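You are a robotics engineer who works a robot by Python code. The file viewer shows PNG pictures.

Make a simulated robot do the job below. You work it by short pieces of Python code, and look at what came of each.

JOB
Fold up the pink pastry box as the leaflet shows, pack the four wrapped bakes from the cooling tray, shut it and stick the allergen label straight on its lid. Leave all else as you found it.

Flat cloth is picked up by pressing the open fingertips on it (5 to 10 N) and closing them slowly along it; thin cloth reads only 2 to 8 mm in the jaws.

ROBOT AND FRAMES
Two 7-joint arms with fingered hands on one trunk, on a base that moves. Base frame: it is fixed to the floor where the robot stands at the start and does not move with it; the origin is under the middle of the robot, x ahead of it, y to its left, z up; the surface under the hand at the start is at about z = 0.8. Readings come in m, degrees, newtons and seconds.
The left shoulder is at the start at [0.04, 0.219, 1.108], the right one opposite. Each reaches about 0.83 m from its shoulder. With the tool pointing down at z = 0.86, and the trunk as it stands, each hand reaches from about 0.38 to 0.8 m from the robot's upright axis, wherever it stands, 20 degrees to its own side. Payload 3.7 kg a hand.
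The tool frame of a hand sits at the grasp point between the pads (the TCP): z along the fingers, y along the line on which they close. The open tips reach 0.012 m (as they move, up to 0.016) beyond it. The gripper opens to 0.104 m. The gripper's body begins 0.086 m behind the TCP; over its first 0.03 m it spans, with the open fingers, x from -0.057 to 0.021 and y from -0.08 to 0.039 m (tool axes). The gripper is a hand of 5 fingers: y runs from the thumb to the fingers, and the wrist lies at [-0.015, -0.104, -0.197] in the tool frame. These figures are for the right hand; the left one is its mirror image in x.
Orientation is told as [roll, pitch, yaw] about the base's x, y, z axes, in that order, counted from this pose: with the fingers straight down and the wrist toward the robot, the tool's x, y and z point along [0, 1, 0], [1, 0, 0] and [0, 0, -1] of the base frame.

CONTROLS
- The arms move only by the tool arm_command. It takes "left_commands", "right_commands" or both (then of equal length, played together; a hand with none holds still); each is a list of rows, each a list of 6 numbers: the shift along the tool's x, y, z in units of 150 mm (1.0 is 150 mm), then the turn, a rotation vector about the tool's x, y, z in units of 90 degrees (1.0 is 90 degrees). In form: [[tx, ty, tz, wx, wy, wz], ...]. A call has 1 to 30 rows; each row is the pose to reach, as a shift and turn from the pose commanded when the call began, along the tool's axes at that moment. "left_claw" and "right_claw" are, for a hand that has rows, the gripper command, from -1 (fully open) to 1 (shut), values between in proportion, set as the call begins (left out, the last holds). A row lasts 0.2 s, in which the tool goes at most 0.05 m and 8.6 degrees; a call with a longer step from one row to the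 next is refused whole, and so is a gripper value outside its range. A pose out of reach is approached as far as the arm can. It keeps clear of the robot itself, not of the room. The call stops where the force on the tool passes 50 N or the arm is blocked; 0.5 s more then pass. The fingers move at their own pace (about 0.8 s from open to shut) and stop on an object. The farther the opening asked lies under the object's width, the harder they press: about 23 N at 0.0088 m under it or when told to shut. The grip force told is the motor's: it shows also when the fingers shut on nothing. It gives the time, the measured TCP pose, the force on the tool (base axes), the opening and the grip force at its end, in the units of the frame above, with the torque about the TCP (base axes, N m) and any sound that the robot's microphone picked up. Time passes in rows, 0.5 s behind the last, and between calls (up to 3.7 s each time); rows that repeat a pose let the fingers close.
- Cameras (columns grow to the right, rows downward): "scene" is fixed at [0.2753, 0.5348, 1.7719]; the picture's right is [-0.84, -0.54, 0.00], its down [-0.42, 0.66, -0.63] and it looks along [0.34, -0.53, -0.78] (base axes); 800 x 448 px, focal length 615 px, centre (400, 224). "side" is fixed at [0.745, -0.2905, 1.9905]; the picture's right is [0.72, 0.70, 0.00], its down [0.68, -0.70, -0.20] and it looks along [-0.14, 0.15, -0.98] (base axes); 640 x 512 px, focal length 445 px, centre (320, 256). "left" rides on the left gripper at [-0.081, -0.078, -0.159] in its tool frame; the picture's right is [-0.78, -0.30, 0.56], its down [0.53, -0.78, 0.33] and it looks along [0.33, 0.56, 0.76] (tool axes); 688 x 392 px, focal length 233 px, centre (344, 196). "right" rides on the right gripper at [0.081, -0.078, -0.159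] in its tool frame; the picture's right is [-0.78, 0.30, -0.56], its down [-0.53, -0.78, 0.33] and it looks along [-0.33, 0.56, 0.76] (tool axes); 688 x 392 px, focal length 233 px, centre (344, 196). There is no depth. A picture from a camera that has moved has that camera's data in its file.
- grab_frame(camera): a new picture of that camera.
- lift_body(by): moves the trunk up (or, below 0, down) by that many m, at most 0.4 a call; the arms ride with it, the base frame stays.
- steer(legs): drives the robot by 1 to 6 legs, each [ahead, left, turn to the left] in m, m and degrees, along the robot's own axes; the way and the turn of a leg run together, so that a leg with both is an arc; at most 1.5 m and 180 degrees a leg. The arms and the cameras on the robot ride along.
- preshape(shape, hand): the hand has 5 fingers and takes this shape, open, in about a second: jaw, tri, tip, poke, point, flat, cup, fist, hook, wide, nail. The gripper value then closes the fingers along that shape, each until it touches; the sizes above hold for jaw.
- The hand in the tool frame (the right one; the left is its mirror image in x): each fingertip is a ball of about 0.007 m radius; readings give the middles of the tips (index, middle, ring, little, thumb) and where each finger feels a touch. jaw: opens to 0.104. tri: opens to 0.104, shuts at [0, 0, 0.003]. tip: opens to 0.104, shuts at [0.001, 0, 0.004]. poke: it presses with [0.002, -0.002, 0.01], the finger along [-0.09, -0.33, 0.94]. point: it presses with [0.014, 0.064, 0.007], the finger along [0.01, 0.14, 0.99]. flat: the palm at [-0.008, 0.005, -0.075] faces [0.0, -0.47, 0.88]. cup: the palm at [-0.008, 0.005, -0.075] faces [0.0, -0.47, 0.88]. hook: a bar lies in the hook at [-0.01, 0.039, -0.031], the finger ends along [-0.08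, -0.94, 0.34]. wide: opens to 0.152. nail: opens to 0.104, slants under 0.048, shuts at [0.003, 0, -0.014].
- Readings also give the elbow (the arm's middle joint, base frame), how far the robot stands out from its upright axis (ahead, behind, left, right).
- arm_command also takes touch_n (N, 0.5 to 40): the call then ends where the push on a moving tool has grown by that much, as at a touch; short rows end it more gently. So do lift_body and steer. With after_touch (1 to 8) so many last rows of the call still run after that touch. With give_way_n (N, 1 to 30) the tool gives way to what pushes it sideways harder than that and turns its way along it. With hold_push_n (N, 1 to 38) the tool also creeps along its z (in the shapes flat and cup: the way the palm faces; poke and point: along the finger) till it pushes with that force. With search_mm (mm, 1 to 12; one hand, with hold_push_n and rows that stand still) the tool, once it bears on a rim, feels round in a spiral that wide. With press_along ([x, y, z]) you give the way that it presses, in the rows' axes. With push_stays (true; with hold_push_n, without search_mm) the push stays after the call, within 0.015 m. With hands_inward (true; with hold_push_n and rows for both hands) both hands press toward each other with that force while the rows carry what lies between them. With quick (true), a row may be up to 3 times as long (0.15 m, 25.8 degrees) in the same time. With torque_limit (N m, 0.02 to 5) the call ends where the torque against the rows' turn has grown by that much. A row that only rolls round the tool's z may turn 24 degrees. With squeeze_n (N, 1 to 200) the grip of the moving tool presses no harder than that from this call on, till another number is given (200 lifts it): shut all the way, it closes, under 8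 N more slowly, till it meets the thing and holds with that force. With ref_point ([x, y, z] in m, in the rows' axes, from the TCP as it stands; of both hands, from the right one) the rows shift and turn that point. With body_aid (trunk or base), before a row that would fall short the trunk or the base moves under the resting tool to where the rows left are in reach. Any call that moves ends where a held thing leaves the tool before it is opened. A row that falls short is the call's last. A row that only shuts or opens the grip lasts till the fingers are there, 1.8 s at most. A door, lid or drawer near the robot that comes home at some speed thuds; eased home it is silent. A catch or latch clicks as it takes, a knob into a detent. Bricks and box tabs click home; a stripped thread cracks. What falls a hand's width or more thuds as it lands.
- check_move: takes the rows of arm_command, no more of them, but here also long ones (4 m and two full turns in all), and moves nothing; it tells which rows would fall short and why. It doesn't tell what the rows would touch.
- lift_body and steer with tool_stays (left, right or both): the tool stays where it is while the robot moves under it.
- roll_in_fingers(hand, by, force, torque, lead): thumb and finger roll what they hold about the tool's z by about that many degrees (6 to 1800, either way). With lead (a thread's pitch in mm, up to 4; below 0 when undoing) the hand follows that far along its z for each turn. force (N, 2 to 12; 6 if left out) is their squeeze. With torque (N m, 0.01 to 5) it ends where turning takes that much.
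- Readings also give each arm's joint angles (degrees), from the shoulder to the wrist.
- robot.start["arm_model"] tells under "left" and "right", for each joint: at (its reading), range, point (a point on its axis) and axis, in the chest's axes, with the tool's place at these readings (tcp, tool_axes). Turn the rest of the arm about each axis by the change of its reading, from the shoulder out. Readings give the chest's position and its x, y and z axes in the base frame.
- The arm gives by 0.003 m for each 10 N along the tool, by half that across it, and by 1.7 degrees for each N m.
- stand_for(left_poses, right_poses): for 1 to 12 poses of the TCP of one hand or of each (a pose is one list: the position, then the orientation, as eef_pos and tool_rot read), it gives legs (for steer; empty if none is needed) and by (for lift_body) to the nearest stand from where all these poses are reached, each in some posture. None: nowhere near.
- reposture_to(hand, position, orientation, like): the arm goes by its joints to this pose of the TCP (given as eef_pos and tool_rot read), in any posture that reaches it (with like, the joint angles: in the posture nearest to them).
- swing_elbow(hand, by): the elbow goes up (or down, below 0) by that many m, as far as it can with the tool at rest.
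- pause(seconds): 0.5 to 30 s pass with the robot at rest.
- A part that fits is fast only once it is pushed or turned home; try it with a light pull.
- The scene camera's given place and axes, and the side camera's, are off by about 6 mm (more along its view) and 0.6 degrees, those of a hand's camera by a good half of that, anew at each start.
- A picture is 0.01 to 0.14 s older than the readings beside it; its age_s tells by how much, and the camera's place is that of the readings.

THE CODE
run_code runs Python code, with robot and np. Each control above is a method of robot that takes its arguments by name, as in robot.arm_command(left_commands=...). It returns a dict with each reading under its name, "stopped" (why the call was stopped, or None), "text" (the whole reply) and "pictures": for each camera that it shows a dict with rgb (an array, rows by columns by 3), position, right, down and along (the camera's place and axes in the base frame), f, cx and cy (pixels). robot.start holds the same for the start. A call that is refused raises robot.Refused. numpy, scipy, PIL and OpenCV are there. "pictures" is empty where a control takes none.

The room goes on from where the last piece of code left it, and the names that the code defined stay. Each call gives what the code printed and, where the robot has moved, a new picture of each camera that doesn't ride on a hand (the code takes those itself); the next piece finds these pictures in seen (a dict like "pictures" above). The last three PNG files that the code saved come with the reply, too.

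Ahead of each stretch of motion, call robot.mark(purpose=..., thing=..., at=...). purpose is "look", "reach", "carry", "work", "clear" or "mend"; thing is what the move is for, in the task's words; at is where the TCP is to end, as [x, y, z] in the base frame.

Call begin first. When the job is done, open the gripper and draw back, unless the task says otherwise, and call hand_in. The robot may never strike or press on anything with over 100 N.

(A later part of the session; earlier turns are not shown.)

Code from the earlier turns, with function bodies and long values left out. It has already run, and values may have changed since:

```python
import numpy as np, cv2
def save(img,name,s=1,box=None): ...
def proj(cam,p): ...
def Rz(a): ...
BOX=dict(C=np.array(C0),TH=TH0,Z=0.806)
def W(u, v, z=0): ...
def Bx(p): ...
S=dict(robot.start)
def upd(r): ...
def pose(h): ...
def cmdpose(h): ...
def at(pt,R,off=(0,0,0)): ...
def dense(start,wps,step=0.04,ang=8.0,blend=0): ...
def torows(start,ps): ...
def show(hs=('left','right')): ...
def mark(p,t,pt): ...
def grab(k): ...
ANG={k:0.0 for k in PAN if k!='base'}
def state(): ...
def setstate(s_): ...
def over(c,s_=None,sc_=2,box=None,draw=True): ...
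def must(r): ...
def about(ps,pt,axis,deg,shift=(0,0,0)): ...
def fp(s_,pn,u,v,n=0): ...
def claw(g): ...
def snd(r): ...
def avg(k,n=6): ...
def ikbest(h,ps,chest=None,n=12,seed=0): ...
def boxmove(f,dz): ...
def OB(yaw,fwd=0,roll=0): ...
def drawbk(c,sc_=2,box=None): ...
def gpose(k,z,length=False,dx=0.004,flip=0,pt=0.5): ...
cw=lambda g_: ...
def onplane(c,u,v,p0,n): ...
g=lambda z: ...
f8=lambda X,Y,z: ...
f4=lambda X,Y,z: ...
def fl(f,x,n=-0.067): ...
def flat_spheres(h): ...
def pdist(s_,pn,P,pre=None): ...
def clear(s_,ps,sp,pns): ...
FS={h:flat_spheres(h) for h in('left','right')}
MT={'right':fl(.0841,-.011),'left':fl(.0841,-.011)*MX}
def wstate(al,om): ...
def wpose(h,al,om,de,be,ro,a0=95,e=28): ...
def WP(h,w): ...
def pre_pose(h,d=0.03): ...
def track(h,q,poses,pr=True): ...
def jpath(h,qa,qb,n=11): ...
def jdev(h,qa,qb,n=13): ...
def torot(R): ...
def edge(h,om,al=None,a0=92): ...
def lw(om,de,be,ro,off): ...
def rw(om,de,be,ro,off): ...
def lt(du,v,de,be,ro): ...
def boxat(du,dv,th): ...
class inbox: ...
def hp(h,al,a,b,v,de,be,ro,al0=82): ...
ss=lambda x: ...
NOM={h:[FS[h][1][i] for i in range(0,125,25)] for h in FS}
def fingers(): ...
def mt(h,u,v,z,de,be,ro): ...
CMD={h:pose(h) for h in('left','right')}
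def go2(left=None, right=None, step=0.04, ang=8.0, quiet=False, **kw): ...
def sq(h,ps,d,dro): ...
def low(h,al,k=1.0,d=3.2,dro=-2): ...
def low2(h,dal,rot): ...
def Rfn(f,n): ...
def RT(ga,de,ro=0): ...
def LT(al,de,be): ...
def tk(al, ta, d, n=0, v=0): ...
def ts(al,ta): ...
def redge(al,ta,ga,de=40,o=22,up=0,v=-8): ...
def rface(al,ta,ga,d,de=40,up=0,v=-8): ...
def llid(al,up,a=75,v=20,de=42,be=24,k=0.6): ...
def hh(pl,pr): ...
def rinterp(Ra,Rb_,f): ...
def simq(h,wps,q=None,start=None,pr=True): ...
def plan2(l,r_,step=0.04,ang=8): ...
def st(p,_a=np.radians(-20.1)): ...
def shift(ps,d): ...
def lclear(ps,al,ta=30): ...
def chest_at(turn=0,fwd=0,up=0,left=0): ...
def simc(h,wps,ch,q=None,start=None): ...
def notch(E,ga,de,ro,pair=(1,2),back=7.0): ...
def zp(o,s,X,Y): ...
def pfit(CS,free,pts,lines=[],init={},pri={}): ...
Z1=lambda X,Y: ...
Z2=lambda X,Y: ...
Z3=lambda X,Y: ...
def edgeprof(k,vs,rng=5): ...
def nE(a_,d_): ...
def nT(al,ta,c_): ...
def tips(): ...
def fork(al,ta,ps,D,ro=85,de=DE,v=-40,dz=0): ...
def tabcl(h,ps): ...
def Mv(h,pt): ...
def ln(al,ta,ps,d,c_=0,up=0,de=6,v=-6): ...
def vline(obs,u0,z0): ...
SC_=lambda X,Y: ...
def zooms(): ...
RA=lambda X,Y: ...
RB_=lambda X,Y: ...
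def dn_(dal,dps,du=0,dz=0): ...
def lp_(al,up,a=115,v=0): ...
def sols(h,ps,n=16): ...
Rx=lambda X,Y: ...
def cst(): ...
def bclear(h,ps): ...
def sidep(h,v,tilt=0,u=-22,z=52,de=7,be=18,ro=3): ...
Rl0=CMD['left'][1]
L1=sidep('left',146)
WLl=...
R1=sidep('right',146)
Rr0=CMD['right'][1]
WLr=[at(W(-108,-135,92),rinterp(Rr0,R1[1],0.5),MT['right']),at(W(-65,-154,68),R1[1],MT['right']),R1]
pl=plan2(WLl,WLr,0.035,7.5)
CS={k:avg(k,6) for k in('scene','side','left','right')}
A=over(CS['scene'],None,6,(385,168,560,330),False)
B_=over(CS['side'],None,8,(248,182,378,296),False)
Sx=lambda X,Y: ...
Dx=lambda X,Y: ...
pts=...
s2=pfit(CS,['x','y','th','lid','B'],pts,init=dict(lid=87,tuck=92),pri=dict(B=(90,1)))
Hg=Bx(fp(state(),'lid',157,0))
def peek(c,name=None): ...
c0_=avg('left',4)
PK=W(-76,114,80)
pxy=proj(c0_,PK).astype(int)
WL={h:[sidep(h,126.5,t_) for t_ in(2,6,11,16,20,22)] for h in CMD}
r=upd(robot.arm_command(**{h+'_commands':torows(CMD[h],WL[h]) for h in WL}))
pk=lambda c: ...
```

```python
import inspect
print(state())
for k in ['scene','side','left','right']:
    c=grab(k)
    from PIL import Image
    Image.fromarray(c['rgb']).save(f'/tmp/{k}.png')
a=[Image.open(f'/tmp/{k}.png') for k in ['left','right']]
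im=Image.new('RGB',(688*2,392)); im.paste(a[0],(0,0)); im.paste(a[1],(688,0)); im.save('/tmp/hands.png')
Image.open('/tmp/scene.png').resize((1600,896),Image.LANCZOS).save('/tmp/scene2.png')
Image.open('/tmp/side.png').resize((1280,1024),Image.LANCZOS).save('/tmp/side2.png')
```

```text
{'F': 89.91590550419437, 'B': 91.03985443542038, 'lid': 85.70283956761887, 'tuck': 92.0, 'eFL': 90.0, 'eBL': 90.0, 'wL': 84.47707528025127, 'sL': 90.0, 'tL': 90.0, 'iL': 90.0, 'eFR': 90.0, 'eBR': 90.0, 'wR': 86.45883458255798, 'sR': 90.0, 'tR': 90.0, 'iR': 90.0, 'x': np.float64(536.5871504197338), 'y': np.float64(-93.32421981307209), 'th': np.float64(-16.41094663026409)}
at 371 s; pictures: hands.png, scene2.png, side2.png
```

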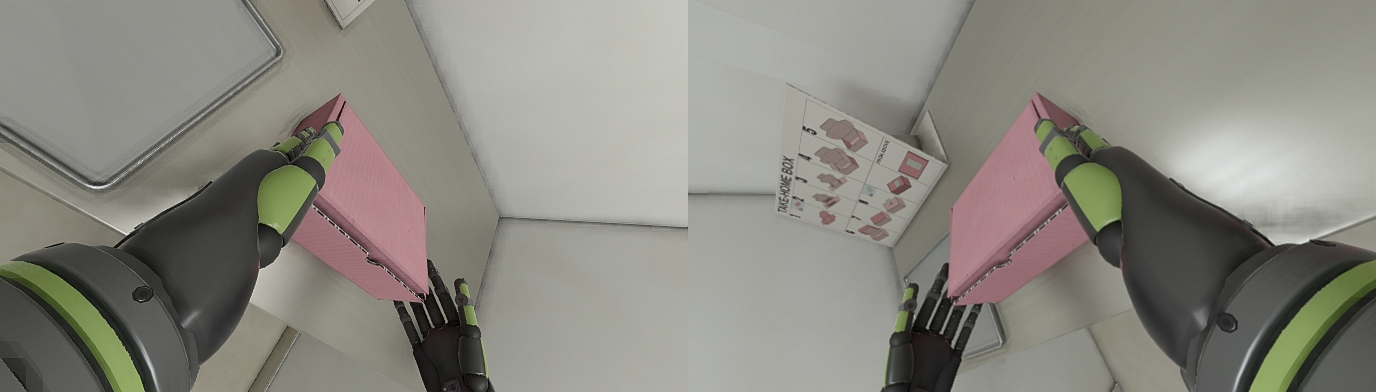

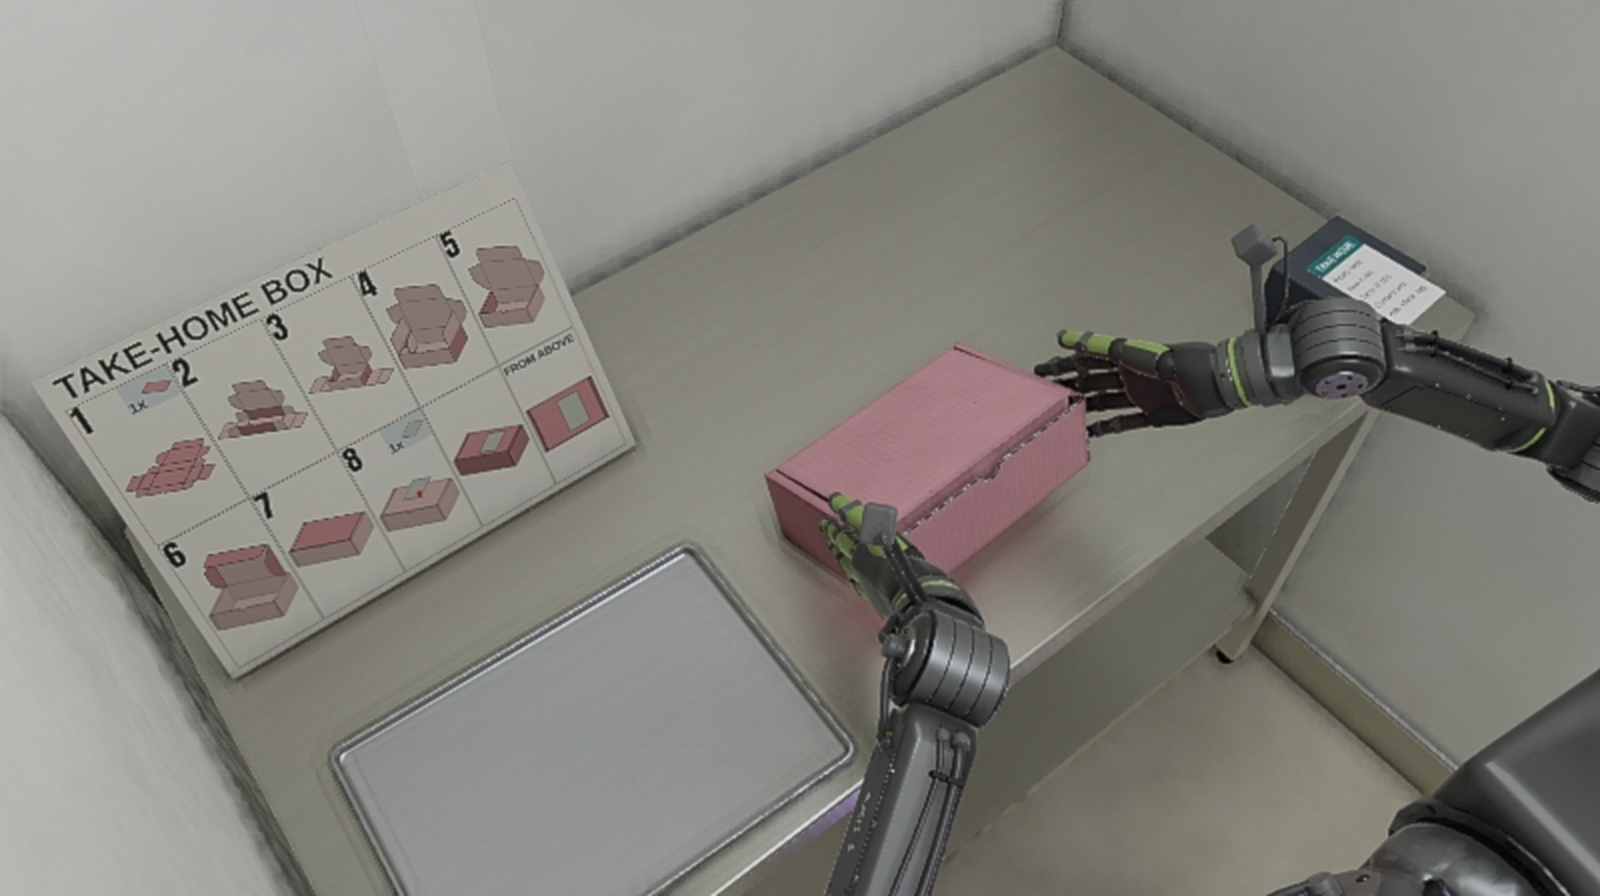

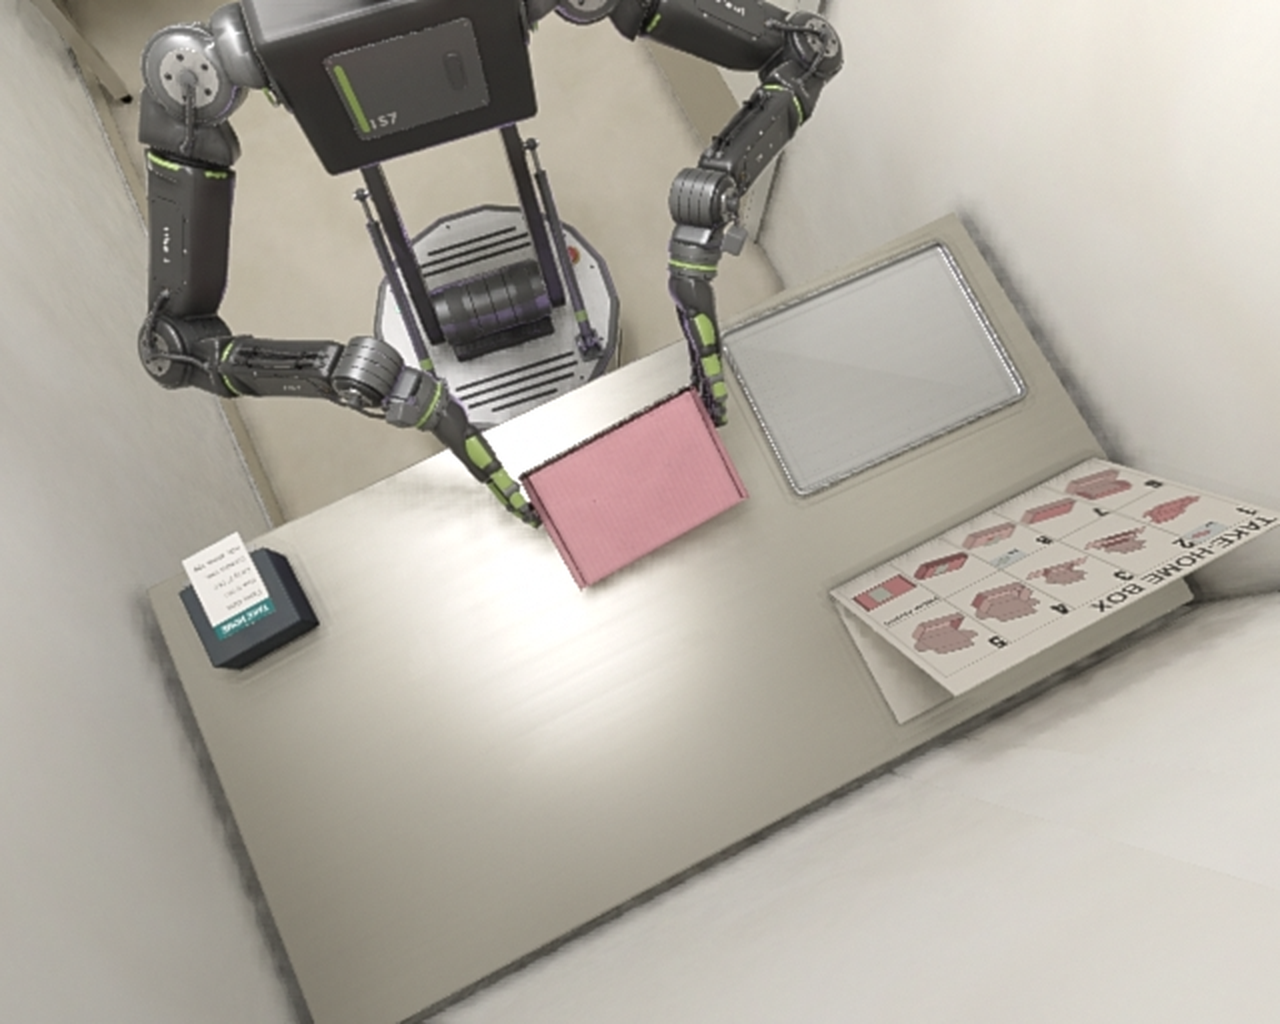

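```python
show()
WL={h:[sidep(h,v,t) for v,t in [(126,24.5),(125.5,27),(125.5,29.5),(125.5,32),(125.5,34.5),(125.5,36),(125.5,37),(125.5,37),(125.5,37)]] for h in('left','right')}
print([np.round(tabcl(h,WL[h][-1]),1) if not isinstance(tabcl(h,WL[h][-1]),tuple) else tabcl(h,WL[h][-1]) for h in WL])
mark('mend','pink pastry box',WL['left'][-1][0])
r=upd(robot.arm_command(**{h+'_commands':torows(CMD[h],WL[h]) for h in WL}))
for h in WL: CMD[h]=WL[h][-1] if not r['stopped'] else cmdpose(h)
show(); print(r['text'][-900:])
def hands():
    a=[Image.fromarray(grab(k)['rgb']) for k in ['left','right']]
    im=Image.new('RGB',(688*2,392)); im.paste(a[0],(0,0)); im.paste(a[1],(688,0)); im.save('/tmp/hands.png')
hands()
```

```text
left box [-56.7  73.9 154.2] rot [-73.1, 37.5, 11.7] F(box) [ 0.9  4.2 -2.2] gap 0.0 grip 0.1 flat elbow t,z 0.531 0.977 q [26.0, 58.6, -30.3, 129.6, 43.5, -55.2, 142.3]
   index [ 11.8 134.9 110.2] middle [  3.8 132.5  85.8] thumb [ -5.4 139.3 162.3]
right box [-54.5 -70.  151.4] rot [73.1, 37.6, -44.7] F(box) [ 0.3 -3.8 -1.6] gap 0.096 grip 0.2 flat elbow t,z -0.335 0.9399 q [45.8, 31.4, -48.2, 111.7, 47.7, -58.7, 126.4]
   index [  12.4 -129.8  107.7] middle [   7.3 -129.7   82.8] thumb [  -2.5 -135.8  157.5]
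   t 371.3 stopped None ['left_touch: [-, [0.0116, 0.1034, -0.0143], [0.0324, 0.0949, -0.0187], -, -]', 'right_touch: [-, [-0.0112, 0.1062, -0.0153], [-0.0327, 0.0944, -0.0209], -, -]']
[(92, 'ring'), (92, 'ring')]
left box [-10.4  72.6 184.8] rot [-61.9, 49.8, 19.6] F(box) [-0.5  5.7 -1.8] gap 0.0 grip 0.1 flat elbow t,z 0.502 0.9986 q [45.8, 52.6, -33.7, 114.9, 65.4, -71.2, 136.3]
   index [ 44.6 134.1 125.3] middle [ 33.1 131.8 103. ] thumb [ 41.2 138.1 180.1]
right box [ -9.3 -70.6 181.6] rot [62.1, 50.1, -52.3] F(box) [ 0.  -4.3 -1.5] gap 0.096 grip 0.1 flat elbow t,z -0.306 0.9929 q [60.3, 24.1, -48.2, 94.5, 64.4, -72.1, 124.2]
   index [  45.1 -128.8  121.5] middle [  30.9 -127.4  100.9] thumb [  42.7 -136.3  174.3]
   t 373.6 stopped None ['left_touch: [-, [0.01, 0.1043, -0.0147], [0.0335, 0.0954, -0.0186], -, -]', 'right_touch: [-, [-0.011, 0.1029, -0.0137], [-0.0328, 0.0953, -0.0178], -, -]']
 [-1.2, -4.1, -1.5]
right_mean force: [-1.47, -4.73, -1.35]
right_wrist_torque: [-0.34, 0.17, -0.13]
right_finger_gap: 0.096
right_finger_force: 0.1
right_shape: flat
right_fingertips: [[0.0118, 0.0963, -0.0235], [-0.0116, 0.1042, -0.0193], [-0.0332, 0.0967, -0.0222], [-0.0553, 0.075, -0.0364], [0.0399, 0.0573, -0.0469]]
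right_touch: [-, [-0.011, 0.1029, -0.0137], [-0.0328, 0.0953, -0.0178], -, -]
right_joint angles: [60.3, 24.1, -48.2, 94.5, 64.4, -72.1, 124.2]
right_elbow: [0.1149, -0.3675, 0.9929]
left joints allow a turn about the tool's z of: [360.0, -70.0]
right joints allow a turn about the tool's z of: [110.0, -180.0]
trunk travel left (down, up): [-0.363, 0.108]
robot x, y, heading: [-0.0071, 0.0694, -26.9]
stands out: [0.638, 0.366, 0.545, 0.411]
chest position: [-0.0045, 0.0693, 1.1243]
chest axes: [[0.8927, -0.4506, -0.0026], [0.4506, 0.8927, -0.0009], [0.0027, -0.0004, 1.0]]
at 374 s; pictures: scene, side, hands.png
```

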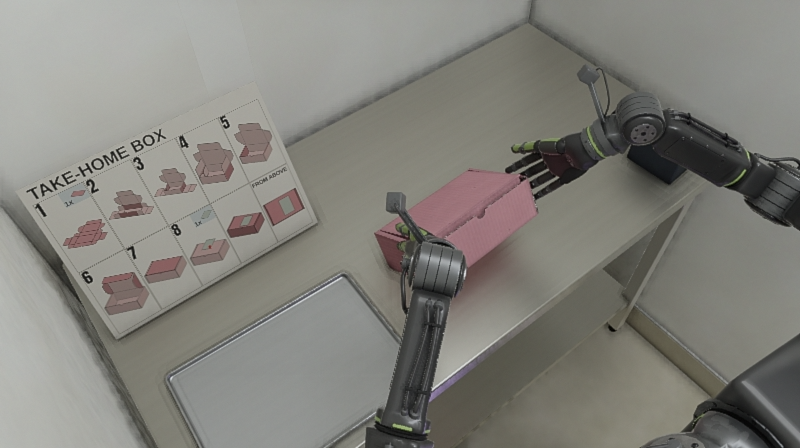

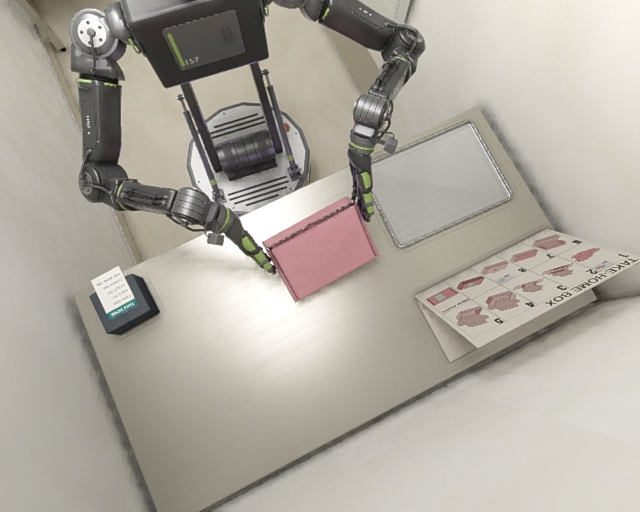

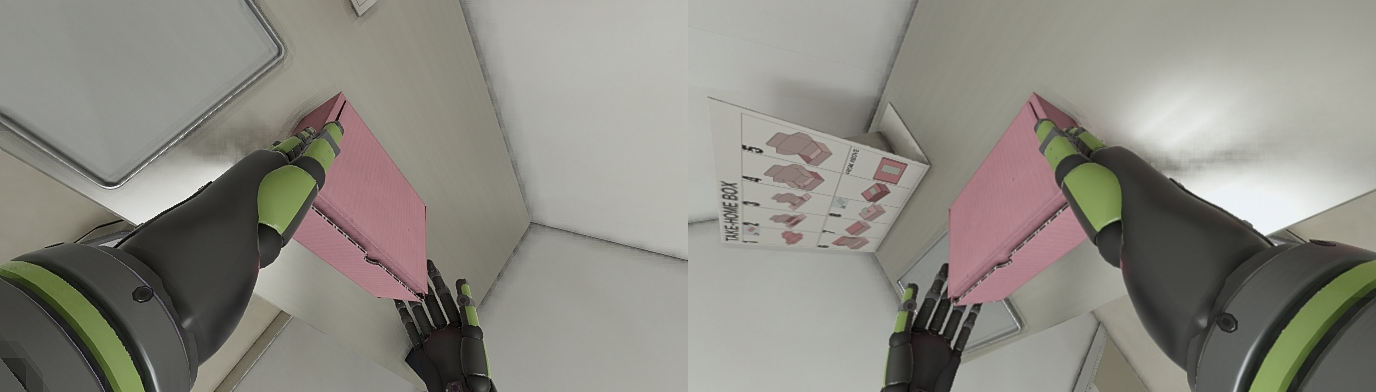

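```python
print(r['text'][:1500])
WL={h:[sidep(h,125.5,t) for t in [39,41,43,45,47]] for h in('left','right')}
print(robot.check_move(**{h+'_commands':torows(CMD[h],WL[h]) for h in WL})['text'][:600])
cl=avg('left',6); cr=avg('right',6)
A=Image.fromarray(cl['rgb'].astype(np.uint8)).crop((270,150,450,320)).resize((900,850),Image.BICUBIC)
B=Image.fromarray(cr['rgb'].astype(np.uint8)).crop((240,150,420,320)).resize((900,850),Image.BICUBIC)
im=Image.new('RGB',(1800,850)); im.paste(A,(0,0)); im.paste(B,(900,0)); im.save('/tmp/z.png')
```

```text
clock: 373.6
left_eef_pos: [0.5471, -0.0207, 0.9868]
left_tool_rot: [-61.9, 49.8, 19.6]
left_contact_force: [1.1, 5.6, -1.8]
left_mean force: [1.36, 5.46, -1.38]
left_wrist_torque: [0.3, -0.04, 0.19]
left_finger_gap: 0.0
left_finger_force: 0.1
left_shape: flat
left_fingertips: [[-0.0123, 0.0975, -0.0262], [0.0099, 0.1077, -0.0199], [0.0326, 0.0984, -0.0239], [0.0553, 0.0757, -0.0367], [-0.0407, 0.0554, -0.0474]]
left_touch: [-, [0.01, 0.1043, -0.0147], [0.0335, 0.0954, -0.0186], -, -]
left_joint angles: [45.8, 52.6, -33.7, 114.9, 65.4, -71.2, 136.3]
left_elbow: [0.3754, 0.3976, 0.9986]
right_eef_pos: [0.5077, -0.1584, 0.9836]
right_tool_rot: [62.1, 50.1, -52.3]
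right_contact_force: [-1.2, -4.1, -1.5]
right_mean force: [-1.47, -4.73, -1.35]
right_wrist_torque: [-0.34, 0.17, -0.13]
right_finger_gap: 0.096
right_finger_force: 0.1
right_shape: flat
right_fingertips: [[0.0118, 0.0963, -0.0235], [-0.0116, 0.1042, -0.0193], [-0.0332, 0.0967, -0.0222], [-0.0553, 0.075, -0.0364], [0.0399, 0.0573, -0.0469]]
right_touch: [-, [-0.011, 0.1029, -0.0137], [-0.0328, 0.0953, -0.0178], -, -]
right_joint angles: [60.3, 24.1, -48.2, 94.5, 64.4, -72.1, 124.2]
right_elbow: [0.1149, -0.3675, 0.9929]
left joints allow a turn about the tool's z of: [360.0, -70.0]
right joints allow a turn about the tool's z of: [110.0, -180.0]
trunk travel left (down, up): [-0.363, 0.108]
robot x, y, heading: [-0.0071, 0.0694, -26.9]
stands out: [0.638, 0.366, 0.545, 0.411]
chest position: [-0.0045, 0.0693, 1.1243]
c
every row is in reach
left fingertips at the last pose, as now bent (base frame): [[0.636, 0.012, 0.931], [0.621, 0.014, 0.912], [0.597, 0.021, 0.911], [0.568, 0.033, 0.925], [0.644, 0.015, 0.985]]
right fingertips at the last pose, as now bent (base frame): [[0.565, -0.233, 0.931], [0.55, -0.227, 0.912], [0.527, -0.22, 0.911], [0.497, -0.215, 0.925], [0.569, -0.243, 0.983]]
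at 374 s; pictures: scene, side, z.png
```

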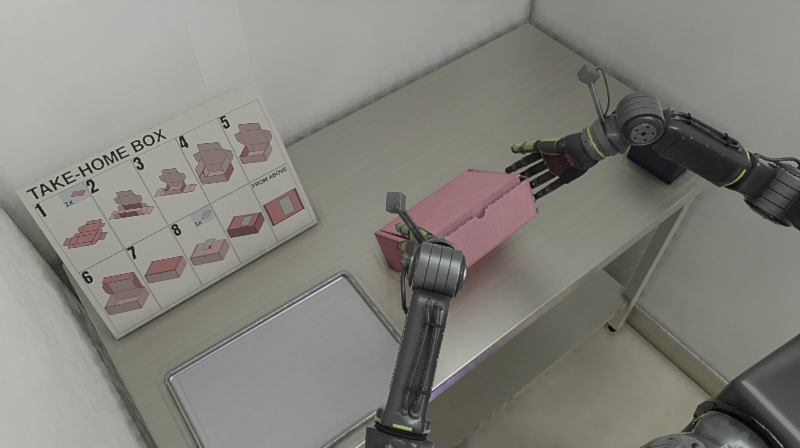

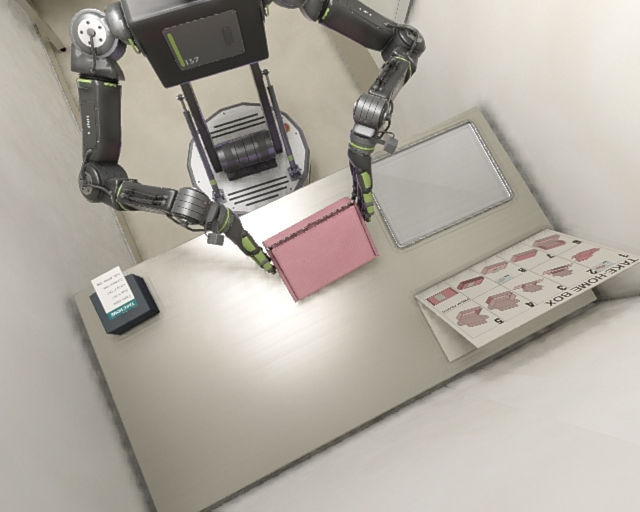

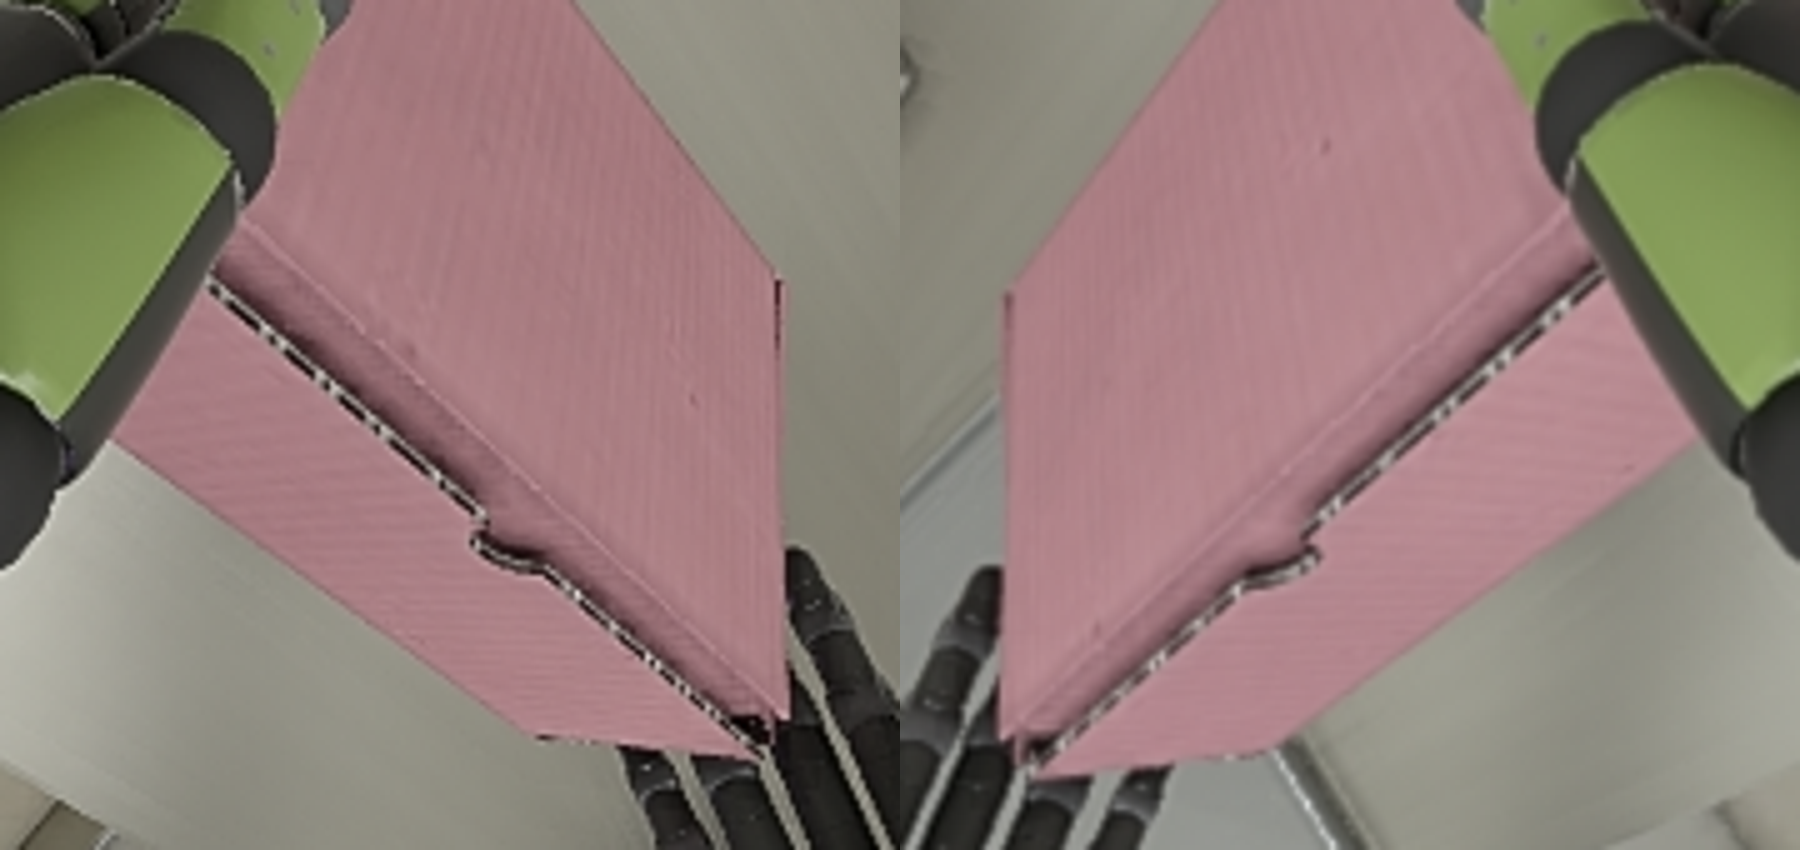

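```python
def rows2(WL,**kw):
    r=upd(robot.arm_command(**{h+'_commands':torows(CMD[h],WL[h]) for h in WL},**kw))
    for h in WL: CMD[h]=WL[h][-1] if not r['stopped'] else cmdpose(h)
    return r
ts=[39.5,42,44.5,46,46.5,46.5,46.5,46.5,45.5,43,39.5,36,32.5,29,25.5,22,18.5,15,12,9,6.5,4.5,3,1.8,0.8,0,-0.3]
WL={h:[sidep(h,125.5,t) for t in ts] for h in('left','right')}
mark('mend','pink pastry box',WL['left'][-1][0])
r=rows2(WL); show(); hands()
```

```text
left box [-104.6   72.6   92.4] rot [-83.5, 16.4, 7.0] F(box) [1.3 5.2 2. ] gap 0.0 grip 0.0 flat elbow t,z 0.51 0.9096 q [-7.3, 49.4, -23.1, 131.3, -6.2, -31.3, 147.8]
   index [-24.6 134.1  79.4] middle [-22.1 131.9  56.6] thumb [-60.8 137.9 120.7]
right box [-102.6  -71.6   92.1] rot [83.7, 16.4, -39.8] F(box) [ 0.1 -6.3  1.6] gap 0.096 grip 0.0 flat elbow t,z -0.339 0.8786 q [21.2, 34.6, -46.7, 117.0, 16.2, -30.4, 123.7]
   index [ -23.1 -130.6   79.2] middle [ -20.1 -129.    56.1] thumb [ -57.3 -137.2  118.9]
   t 379.5 stopped None ['left_touch: [-, [0.0085, 0.1038, -0.0149], [0.0321, 0.095, -0.0192], -, -]', 'right_touch: [-, [-0.0092, 0.1037, -0.0141], [-0.0313, 0.095, -0.018], -, -]']
at 379 s; pictures: scene, side, hands.png
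```

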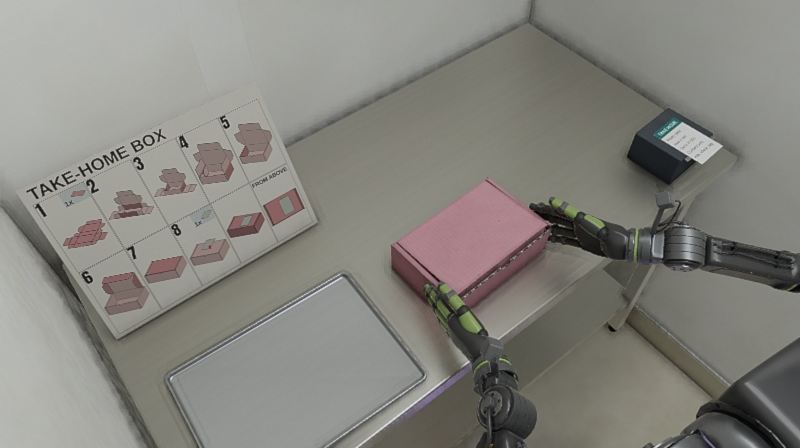

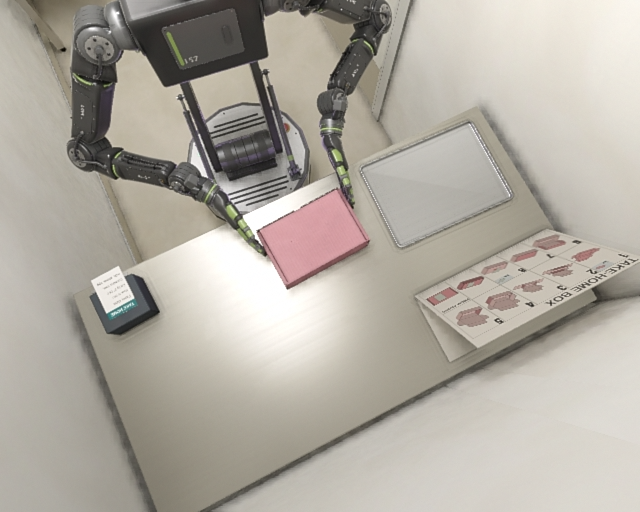

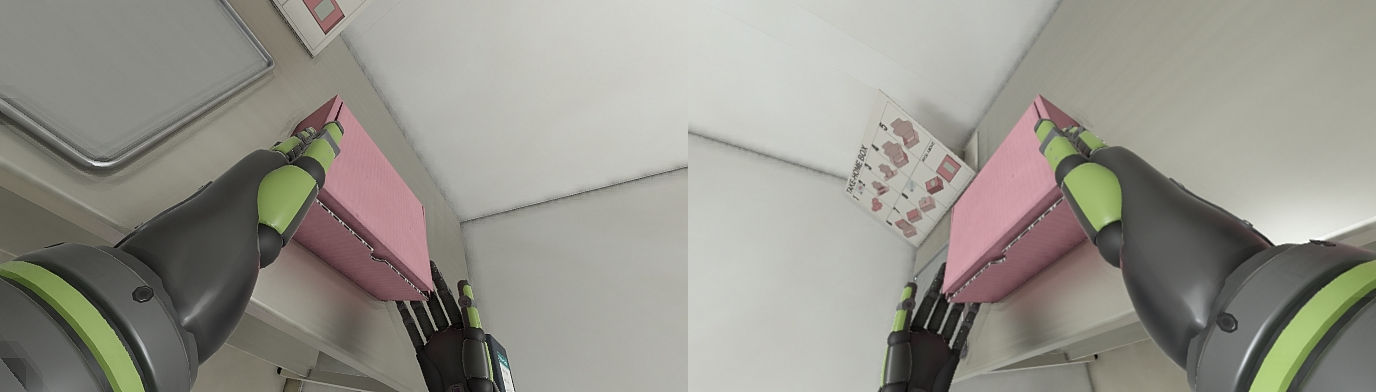

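```python
WL={h:[sidep(h,v,0) for v in (129,136,143,146)] for h in('left','right')}
mark('clear','pink pastry box',WL['left'][-1][0])
r=rows2(WL); show()
cl=avg('left',8); cr=avg('right',8); cs=avg('scene',6); cd=avg('side',6)
A=Image.fromarray(over(cl,None,4,(260,70,500,330),False)); B=Image.fromarray(over(cr,None,4,(190,70,430,330),False))
im=Image.new('RGB',(1920,1040)); im.paste(A,(0,0)); im.paste(B,(960,0)); im.save('/tmp/z.png')
A=Image.fromarray(over(cs,None,5,(380,165,570,320),True)); B=Image.fromarray(over(cd,None,6,(245,175,385,300),True))
im=Image.new('RGB',(950+840,775)); im.paste(A,(0,0)); im.paste(B,(950,0)); im.save('/tmp/z2.png')
```

```text
left box [-106.7   89.2   92.8] rot [-84.0, 17.0, 6.1] F(box) [ 0.  -0.5  0.2] gap 0.0 grip 0.1 flat elbow t,z 0.521 0.9247 q [-11.5, 52.0, -18.3, 130.9, -3.0, -26.8, 147.4]
   index [-26.  149.5  78.6] middle [-22.7 147.3  52.4] thumb [-61.9 154.2 120. ]
right box [-104.6  -87.8   91.1] rot [84.1, 17.7, -39.0] F(box) [-1.5  0.1  1.4] gap 0.096 grip 0.0 flat elbow t,z -0.355 0.892 q [22.2, 38.3, -47.0, 116.8, 20.6, -27.7, 123.5]
   index [ -24.7 -145.7   75.9] middle [ -22.1 -145.4   51.5] thumb [ -58.1 -153.3  116.1]
   t 381.2 stopped None []
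at 381 s; pictures: scene, side, z.png, z2.png
```

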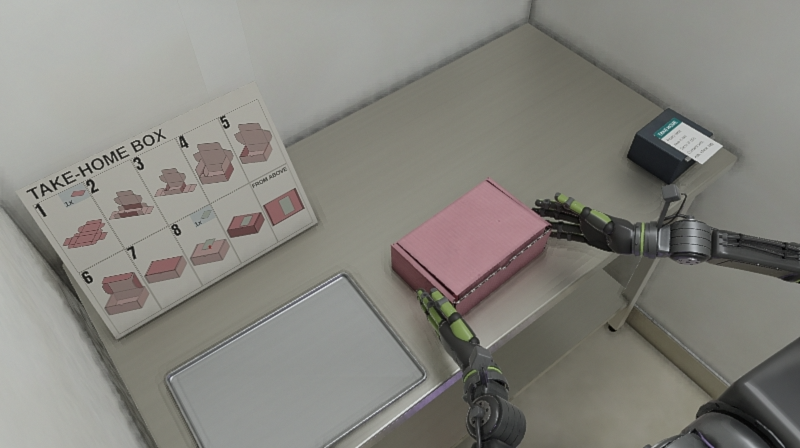

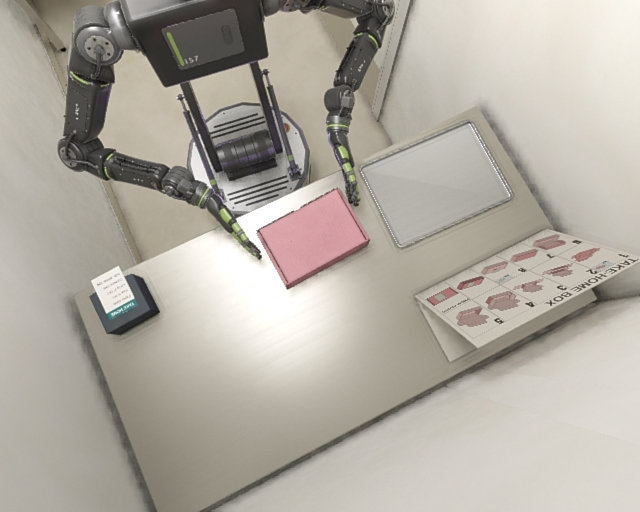

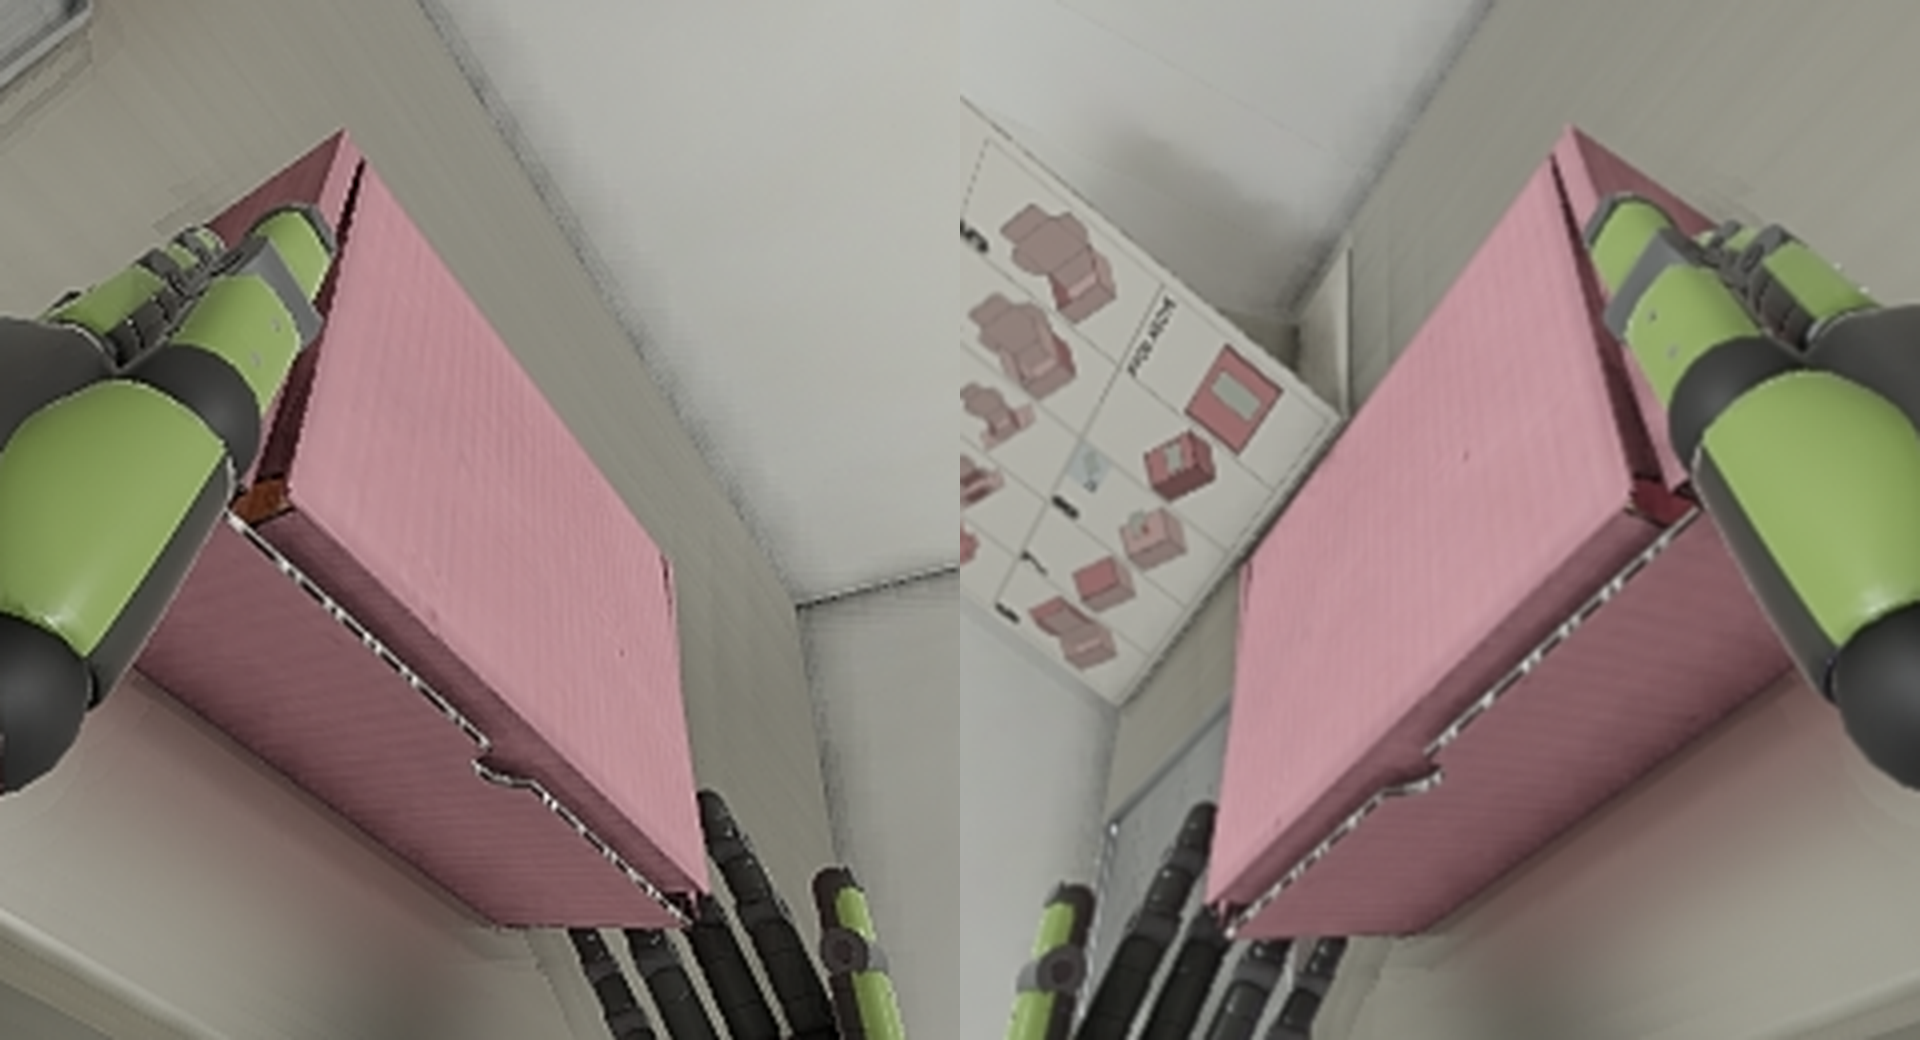

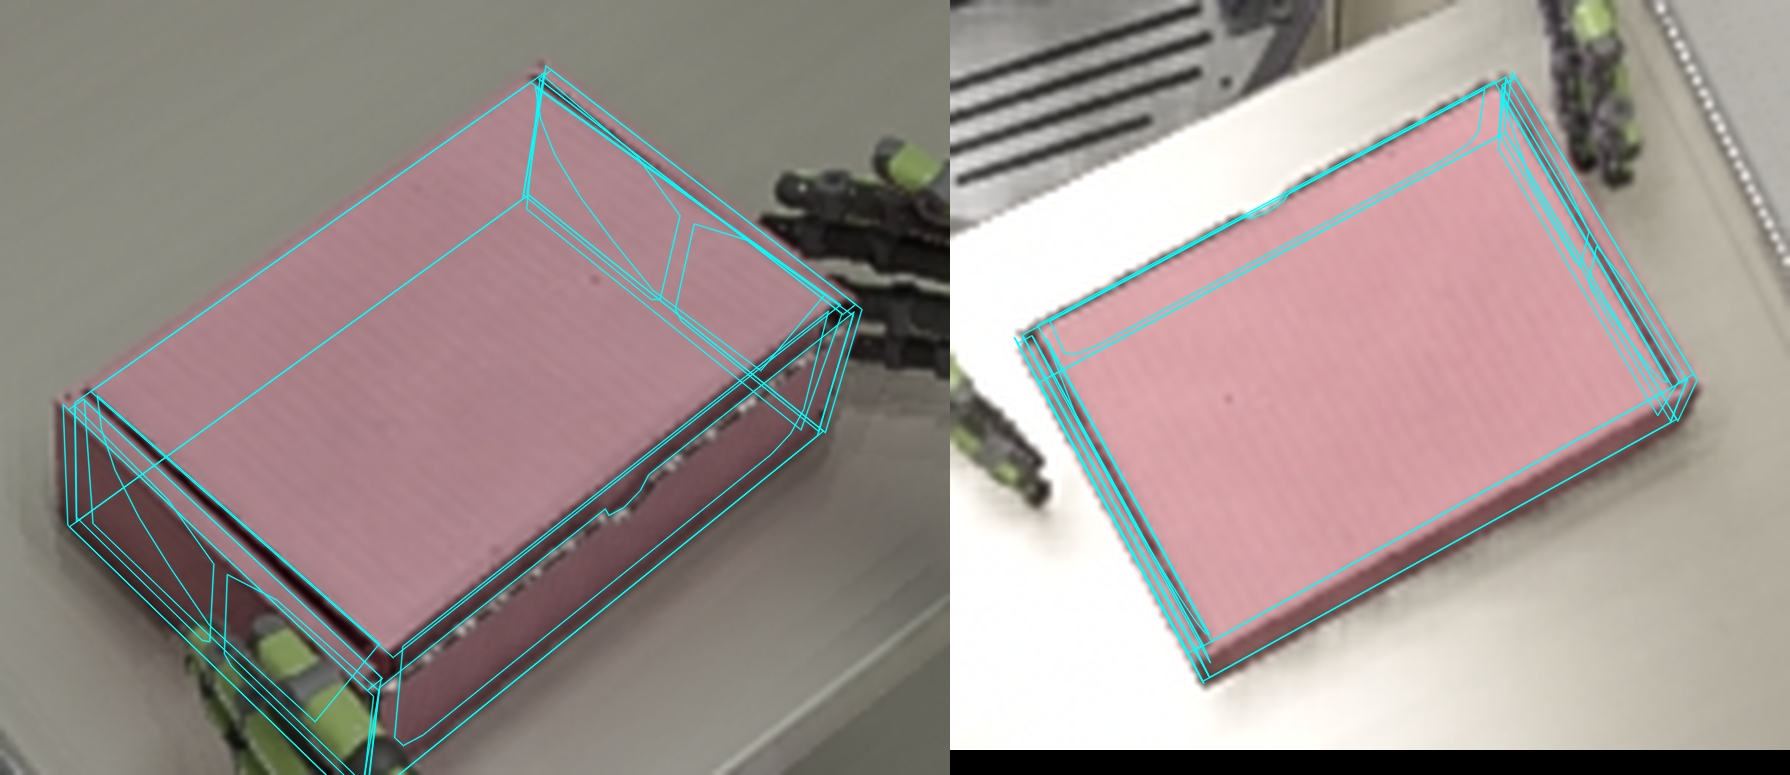

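```python
print(MT, Hg)
P=lp_(3.3,8); print(np.round(Bx(P[0]+P[1]@MT['left']),1), torot(P[1]))
for al in (3.3,0): 
    P=lp_(al,0); print(al,[np.round(Bx(P[0]+P[1]@t),1) for t in np.array(S['left_fingertips'])])
```

```text
{'right': array([-0.011    ,  0.1057332, -0.0194829]), 'left': array([ 0.011    ,  0.1057332, -0.0194829])} [77.58446479 -0.         77.98715446]
[-36.3  -0.  101.1] [-8.145659266102173, 0.718525516313602, -58.88395998602363]
3.3 [array([-57.6, -10.8, 103.2]), array([-35.1,  -0.5,  93.9]), array([-30.9,  23.4,  91. ]), array([-27.5,  54.3, 104.2]), array([-105.4,   -1.1,  128.7])]
0 [array([-58.5, -10.8,  96.2]), array([-35.8,  -0.5,  87.3]), array([-31.5,  23.4,  84.5]), array([-28.4,  54.3,  97.8]), array([-106.7,   -1.1,  120.9])]
at 381 s; pictures: none, as the robot has not moved
```

```python
P0=CMD['left']; P3=lp_(3.3,6,a=120,v=0)
def lw(f,u,v,z): return at(W(u,v,z),rinterp(P0[1],P3[1],f),MT['left'])
wl=[lw(0.12,-24,156,84),lw(0.45,-28,125,120),lw(0.9,-38,45,120),P3]
for ps in dense(P0,wl,0.035,8): print(np.round(Bx(ps[0]+ps[1]@MT['left'])),bclear('left',ps),hh(ps,CMD['right']))
print(simq('left',wl))
```

```text
[-23. 151.  68.] (19.4, 'sL', 'middle') (283, 'middle', 'middle')
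[-24. 156.  84.] (24.7, 'sL', 'middle') (289, 'index', 'index')
[-23. 151.  92.] (23.2, 'sL', 'middle') (283, 'index', 'index')
[-23. 146. 100.] (23.6, 'sL', 'middle') (277, 'index', 'index')
[-24. 140. 107.] (23.8, 'sL', 'ring') (271, 'index', 'index')
[-26. 133. 114.] (24.0, 'sL', 'ring') (263, 'index', 'thumb')
[-28. 125. 120.] (25.6, 'tL', 'ring') (255, 'index', 'thumb')
[-27. 112. 123.] (24.5, 'lid', 'ring') (241, 'index', 'thumb')
[-27.  99. 125.] (23.1, 'lid', 'ring') (227, 'index', 'thumb')
[-28.  85. 125.] (25.0, 'lid', 'ring') (213, 'index', 'thumb')
[-31.  72. 125.] (26.7, 'lid', 'ring') (199, 'index', 'thumb')
[-34.  58. 123.] (27.3, 'lid', 'ring') (185, 'index', 'thumb')
[-38.  45. 120.] (26.7, 'lid', 'ring') (172, 'index', 'thumb')
[-40.  22. 110.] (17.9, 'lid', 'middle') (149, 'index', 'thumb')
[-41.  -0.  99.] (7.3, 'lid', 'middle') (128, 'index', 'thumb')
   left [ -9.  67. -19. 133.   3. -23. 145.] elbow [0.26 0.51 1.  ] t 0.57
   left [ 26.  83. -47. 132.  48. -20.  90.] elbow [0.3  0.51 1.08] t 0.59
   left [ 51.  65. -54. 127.  69. -58.  37.] elbow [0.36 0.45 1.04] t 0.55
   left [ 56.  55. -59. 124.  63. -67.  34.] elbow [0.39 0.4  1.02] t 0.51
(11, np.float64(0.0), array([ 55.61988352,  55.08029412, -59.0789535 , 124.09562674,  62.53308766, -66.92420477,  34.18916424]))
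at 381 s; pictures: none, as the robot has not moved
```

```python
mark('reach','lid of the pastry box',P3[0])
r=go2(left=wl,step=0.045,ang=8.4)
if not r['stopped']:
    ws=[lp_(3.3,0,a=120),lp_(2,-2,a=120),lp_(1,-4,a=120),lp_(0,-6,a=120),lp_(0,-10,a=120)]
    mark('work','lid of the pastry box',ws[-1][0])
    r=go2(left=ws,step=0.004,touch_n=12)
    print(r['text'][:300])
hands()
```

```text
left box [-128.5   63.1   84.2] rot [-8.4, 0.8, -58.7] F(box) [-0.4 -0.1  0.5] gap 0.0 grip 0.0 flat elbow t,z 0.51 1.028 q [55.8, 56.1, -58.9, 124.6, 63.4, -66.6, 34.1]
   index [-61.8  -9.  110.6] middle [-39.3   1.4 101.2] thumb [-109.5    0.6  136.3]
   t 384.8 stopped None []
left box [-129.4   61.    58.8] rot [-7.3, -0.5, -58.8] F(box) [-0.4  0.3  3.1] gap 0.0 grip 0.0 flat elbow t,z 0.509 1.0211 q [53.4, 56.5, -61.9, 124.8, 57.7, -62.4, 35.3]
   index [-63.5 -11.2  87.2] middle [-42.3  -0.8  78.3] thumb [-112.    -1.5  111.5]
   t 387.1 stopped None ['left_touch: [-, [0.0108, 0.1067, -0.0154], [0.0348, 0.0988, -0.0184], -, -]']
clock: 387.1
left_eef_pos: [0.4297, 0.0017, 0.8608]
left_tool_rot: [-7.3, -0.5, -58.8]
left_contact_force: [-0.3, 0.4, 3.1]
left_wrist_torque: [-0.25, -0.24, 0.02]
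left_finger_gap: 0.0
left_finger_force: 0.0
left_shape: flat
left_fingertips: [[-0.0123, 0.0975, -0.0262], [0.0106, 0.1061, -0.0201], [0
at 387 s; pictures: scene, side, hands.png
```

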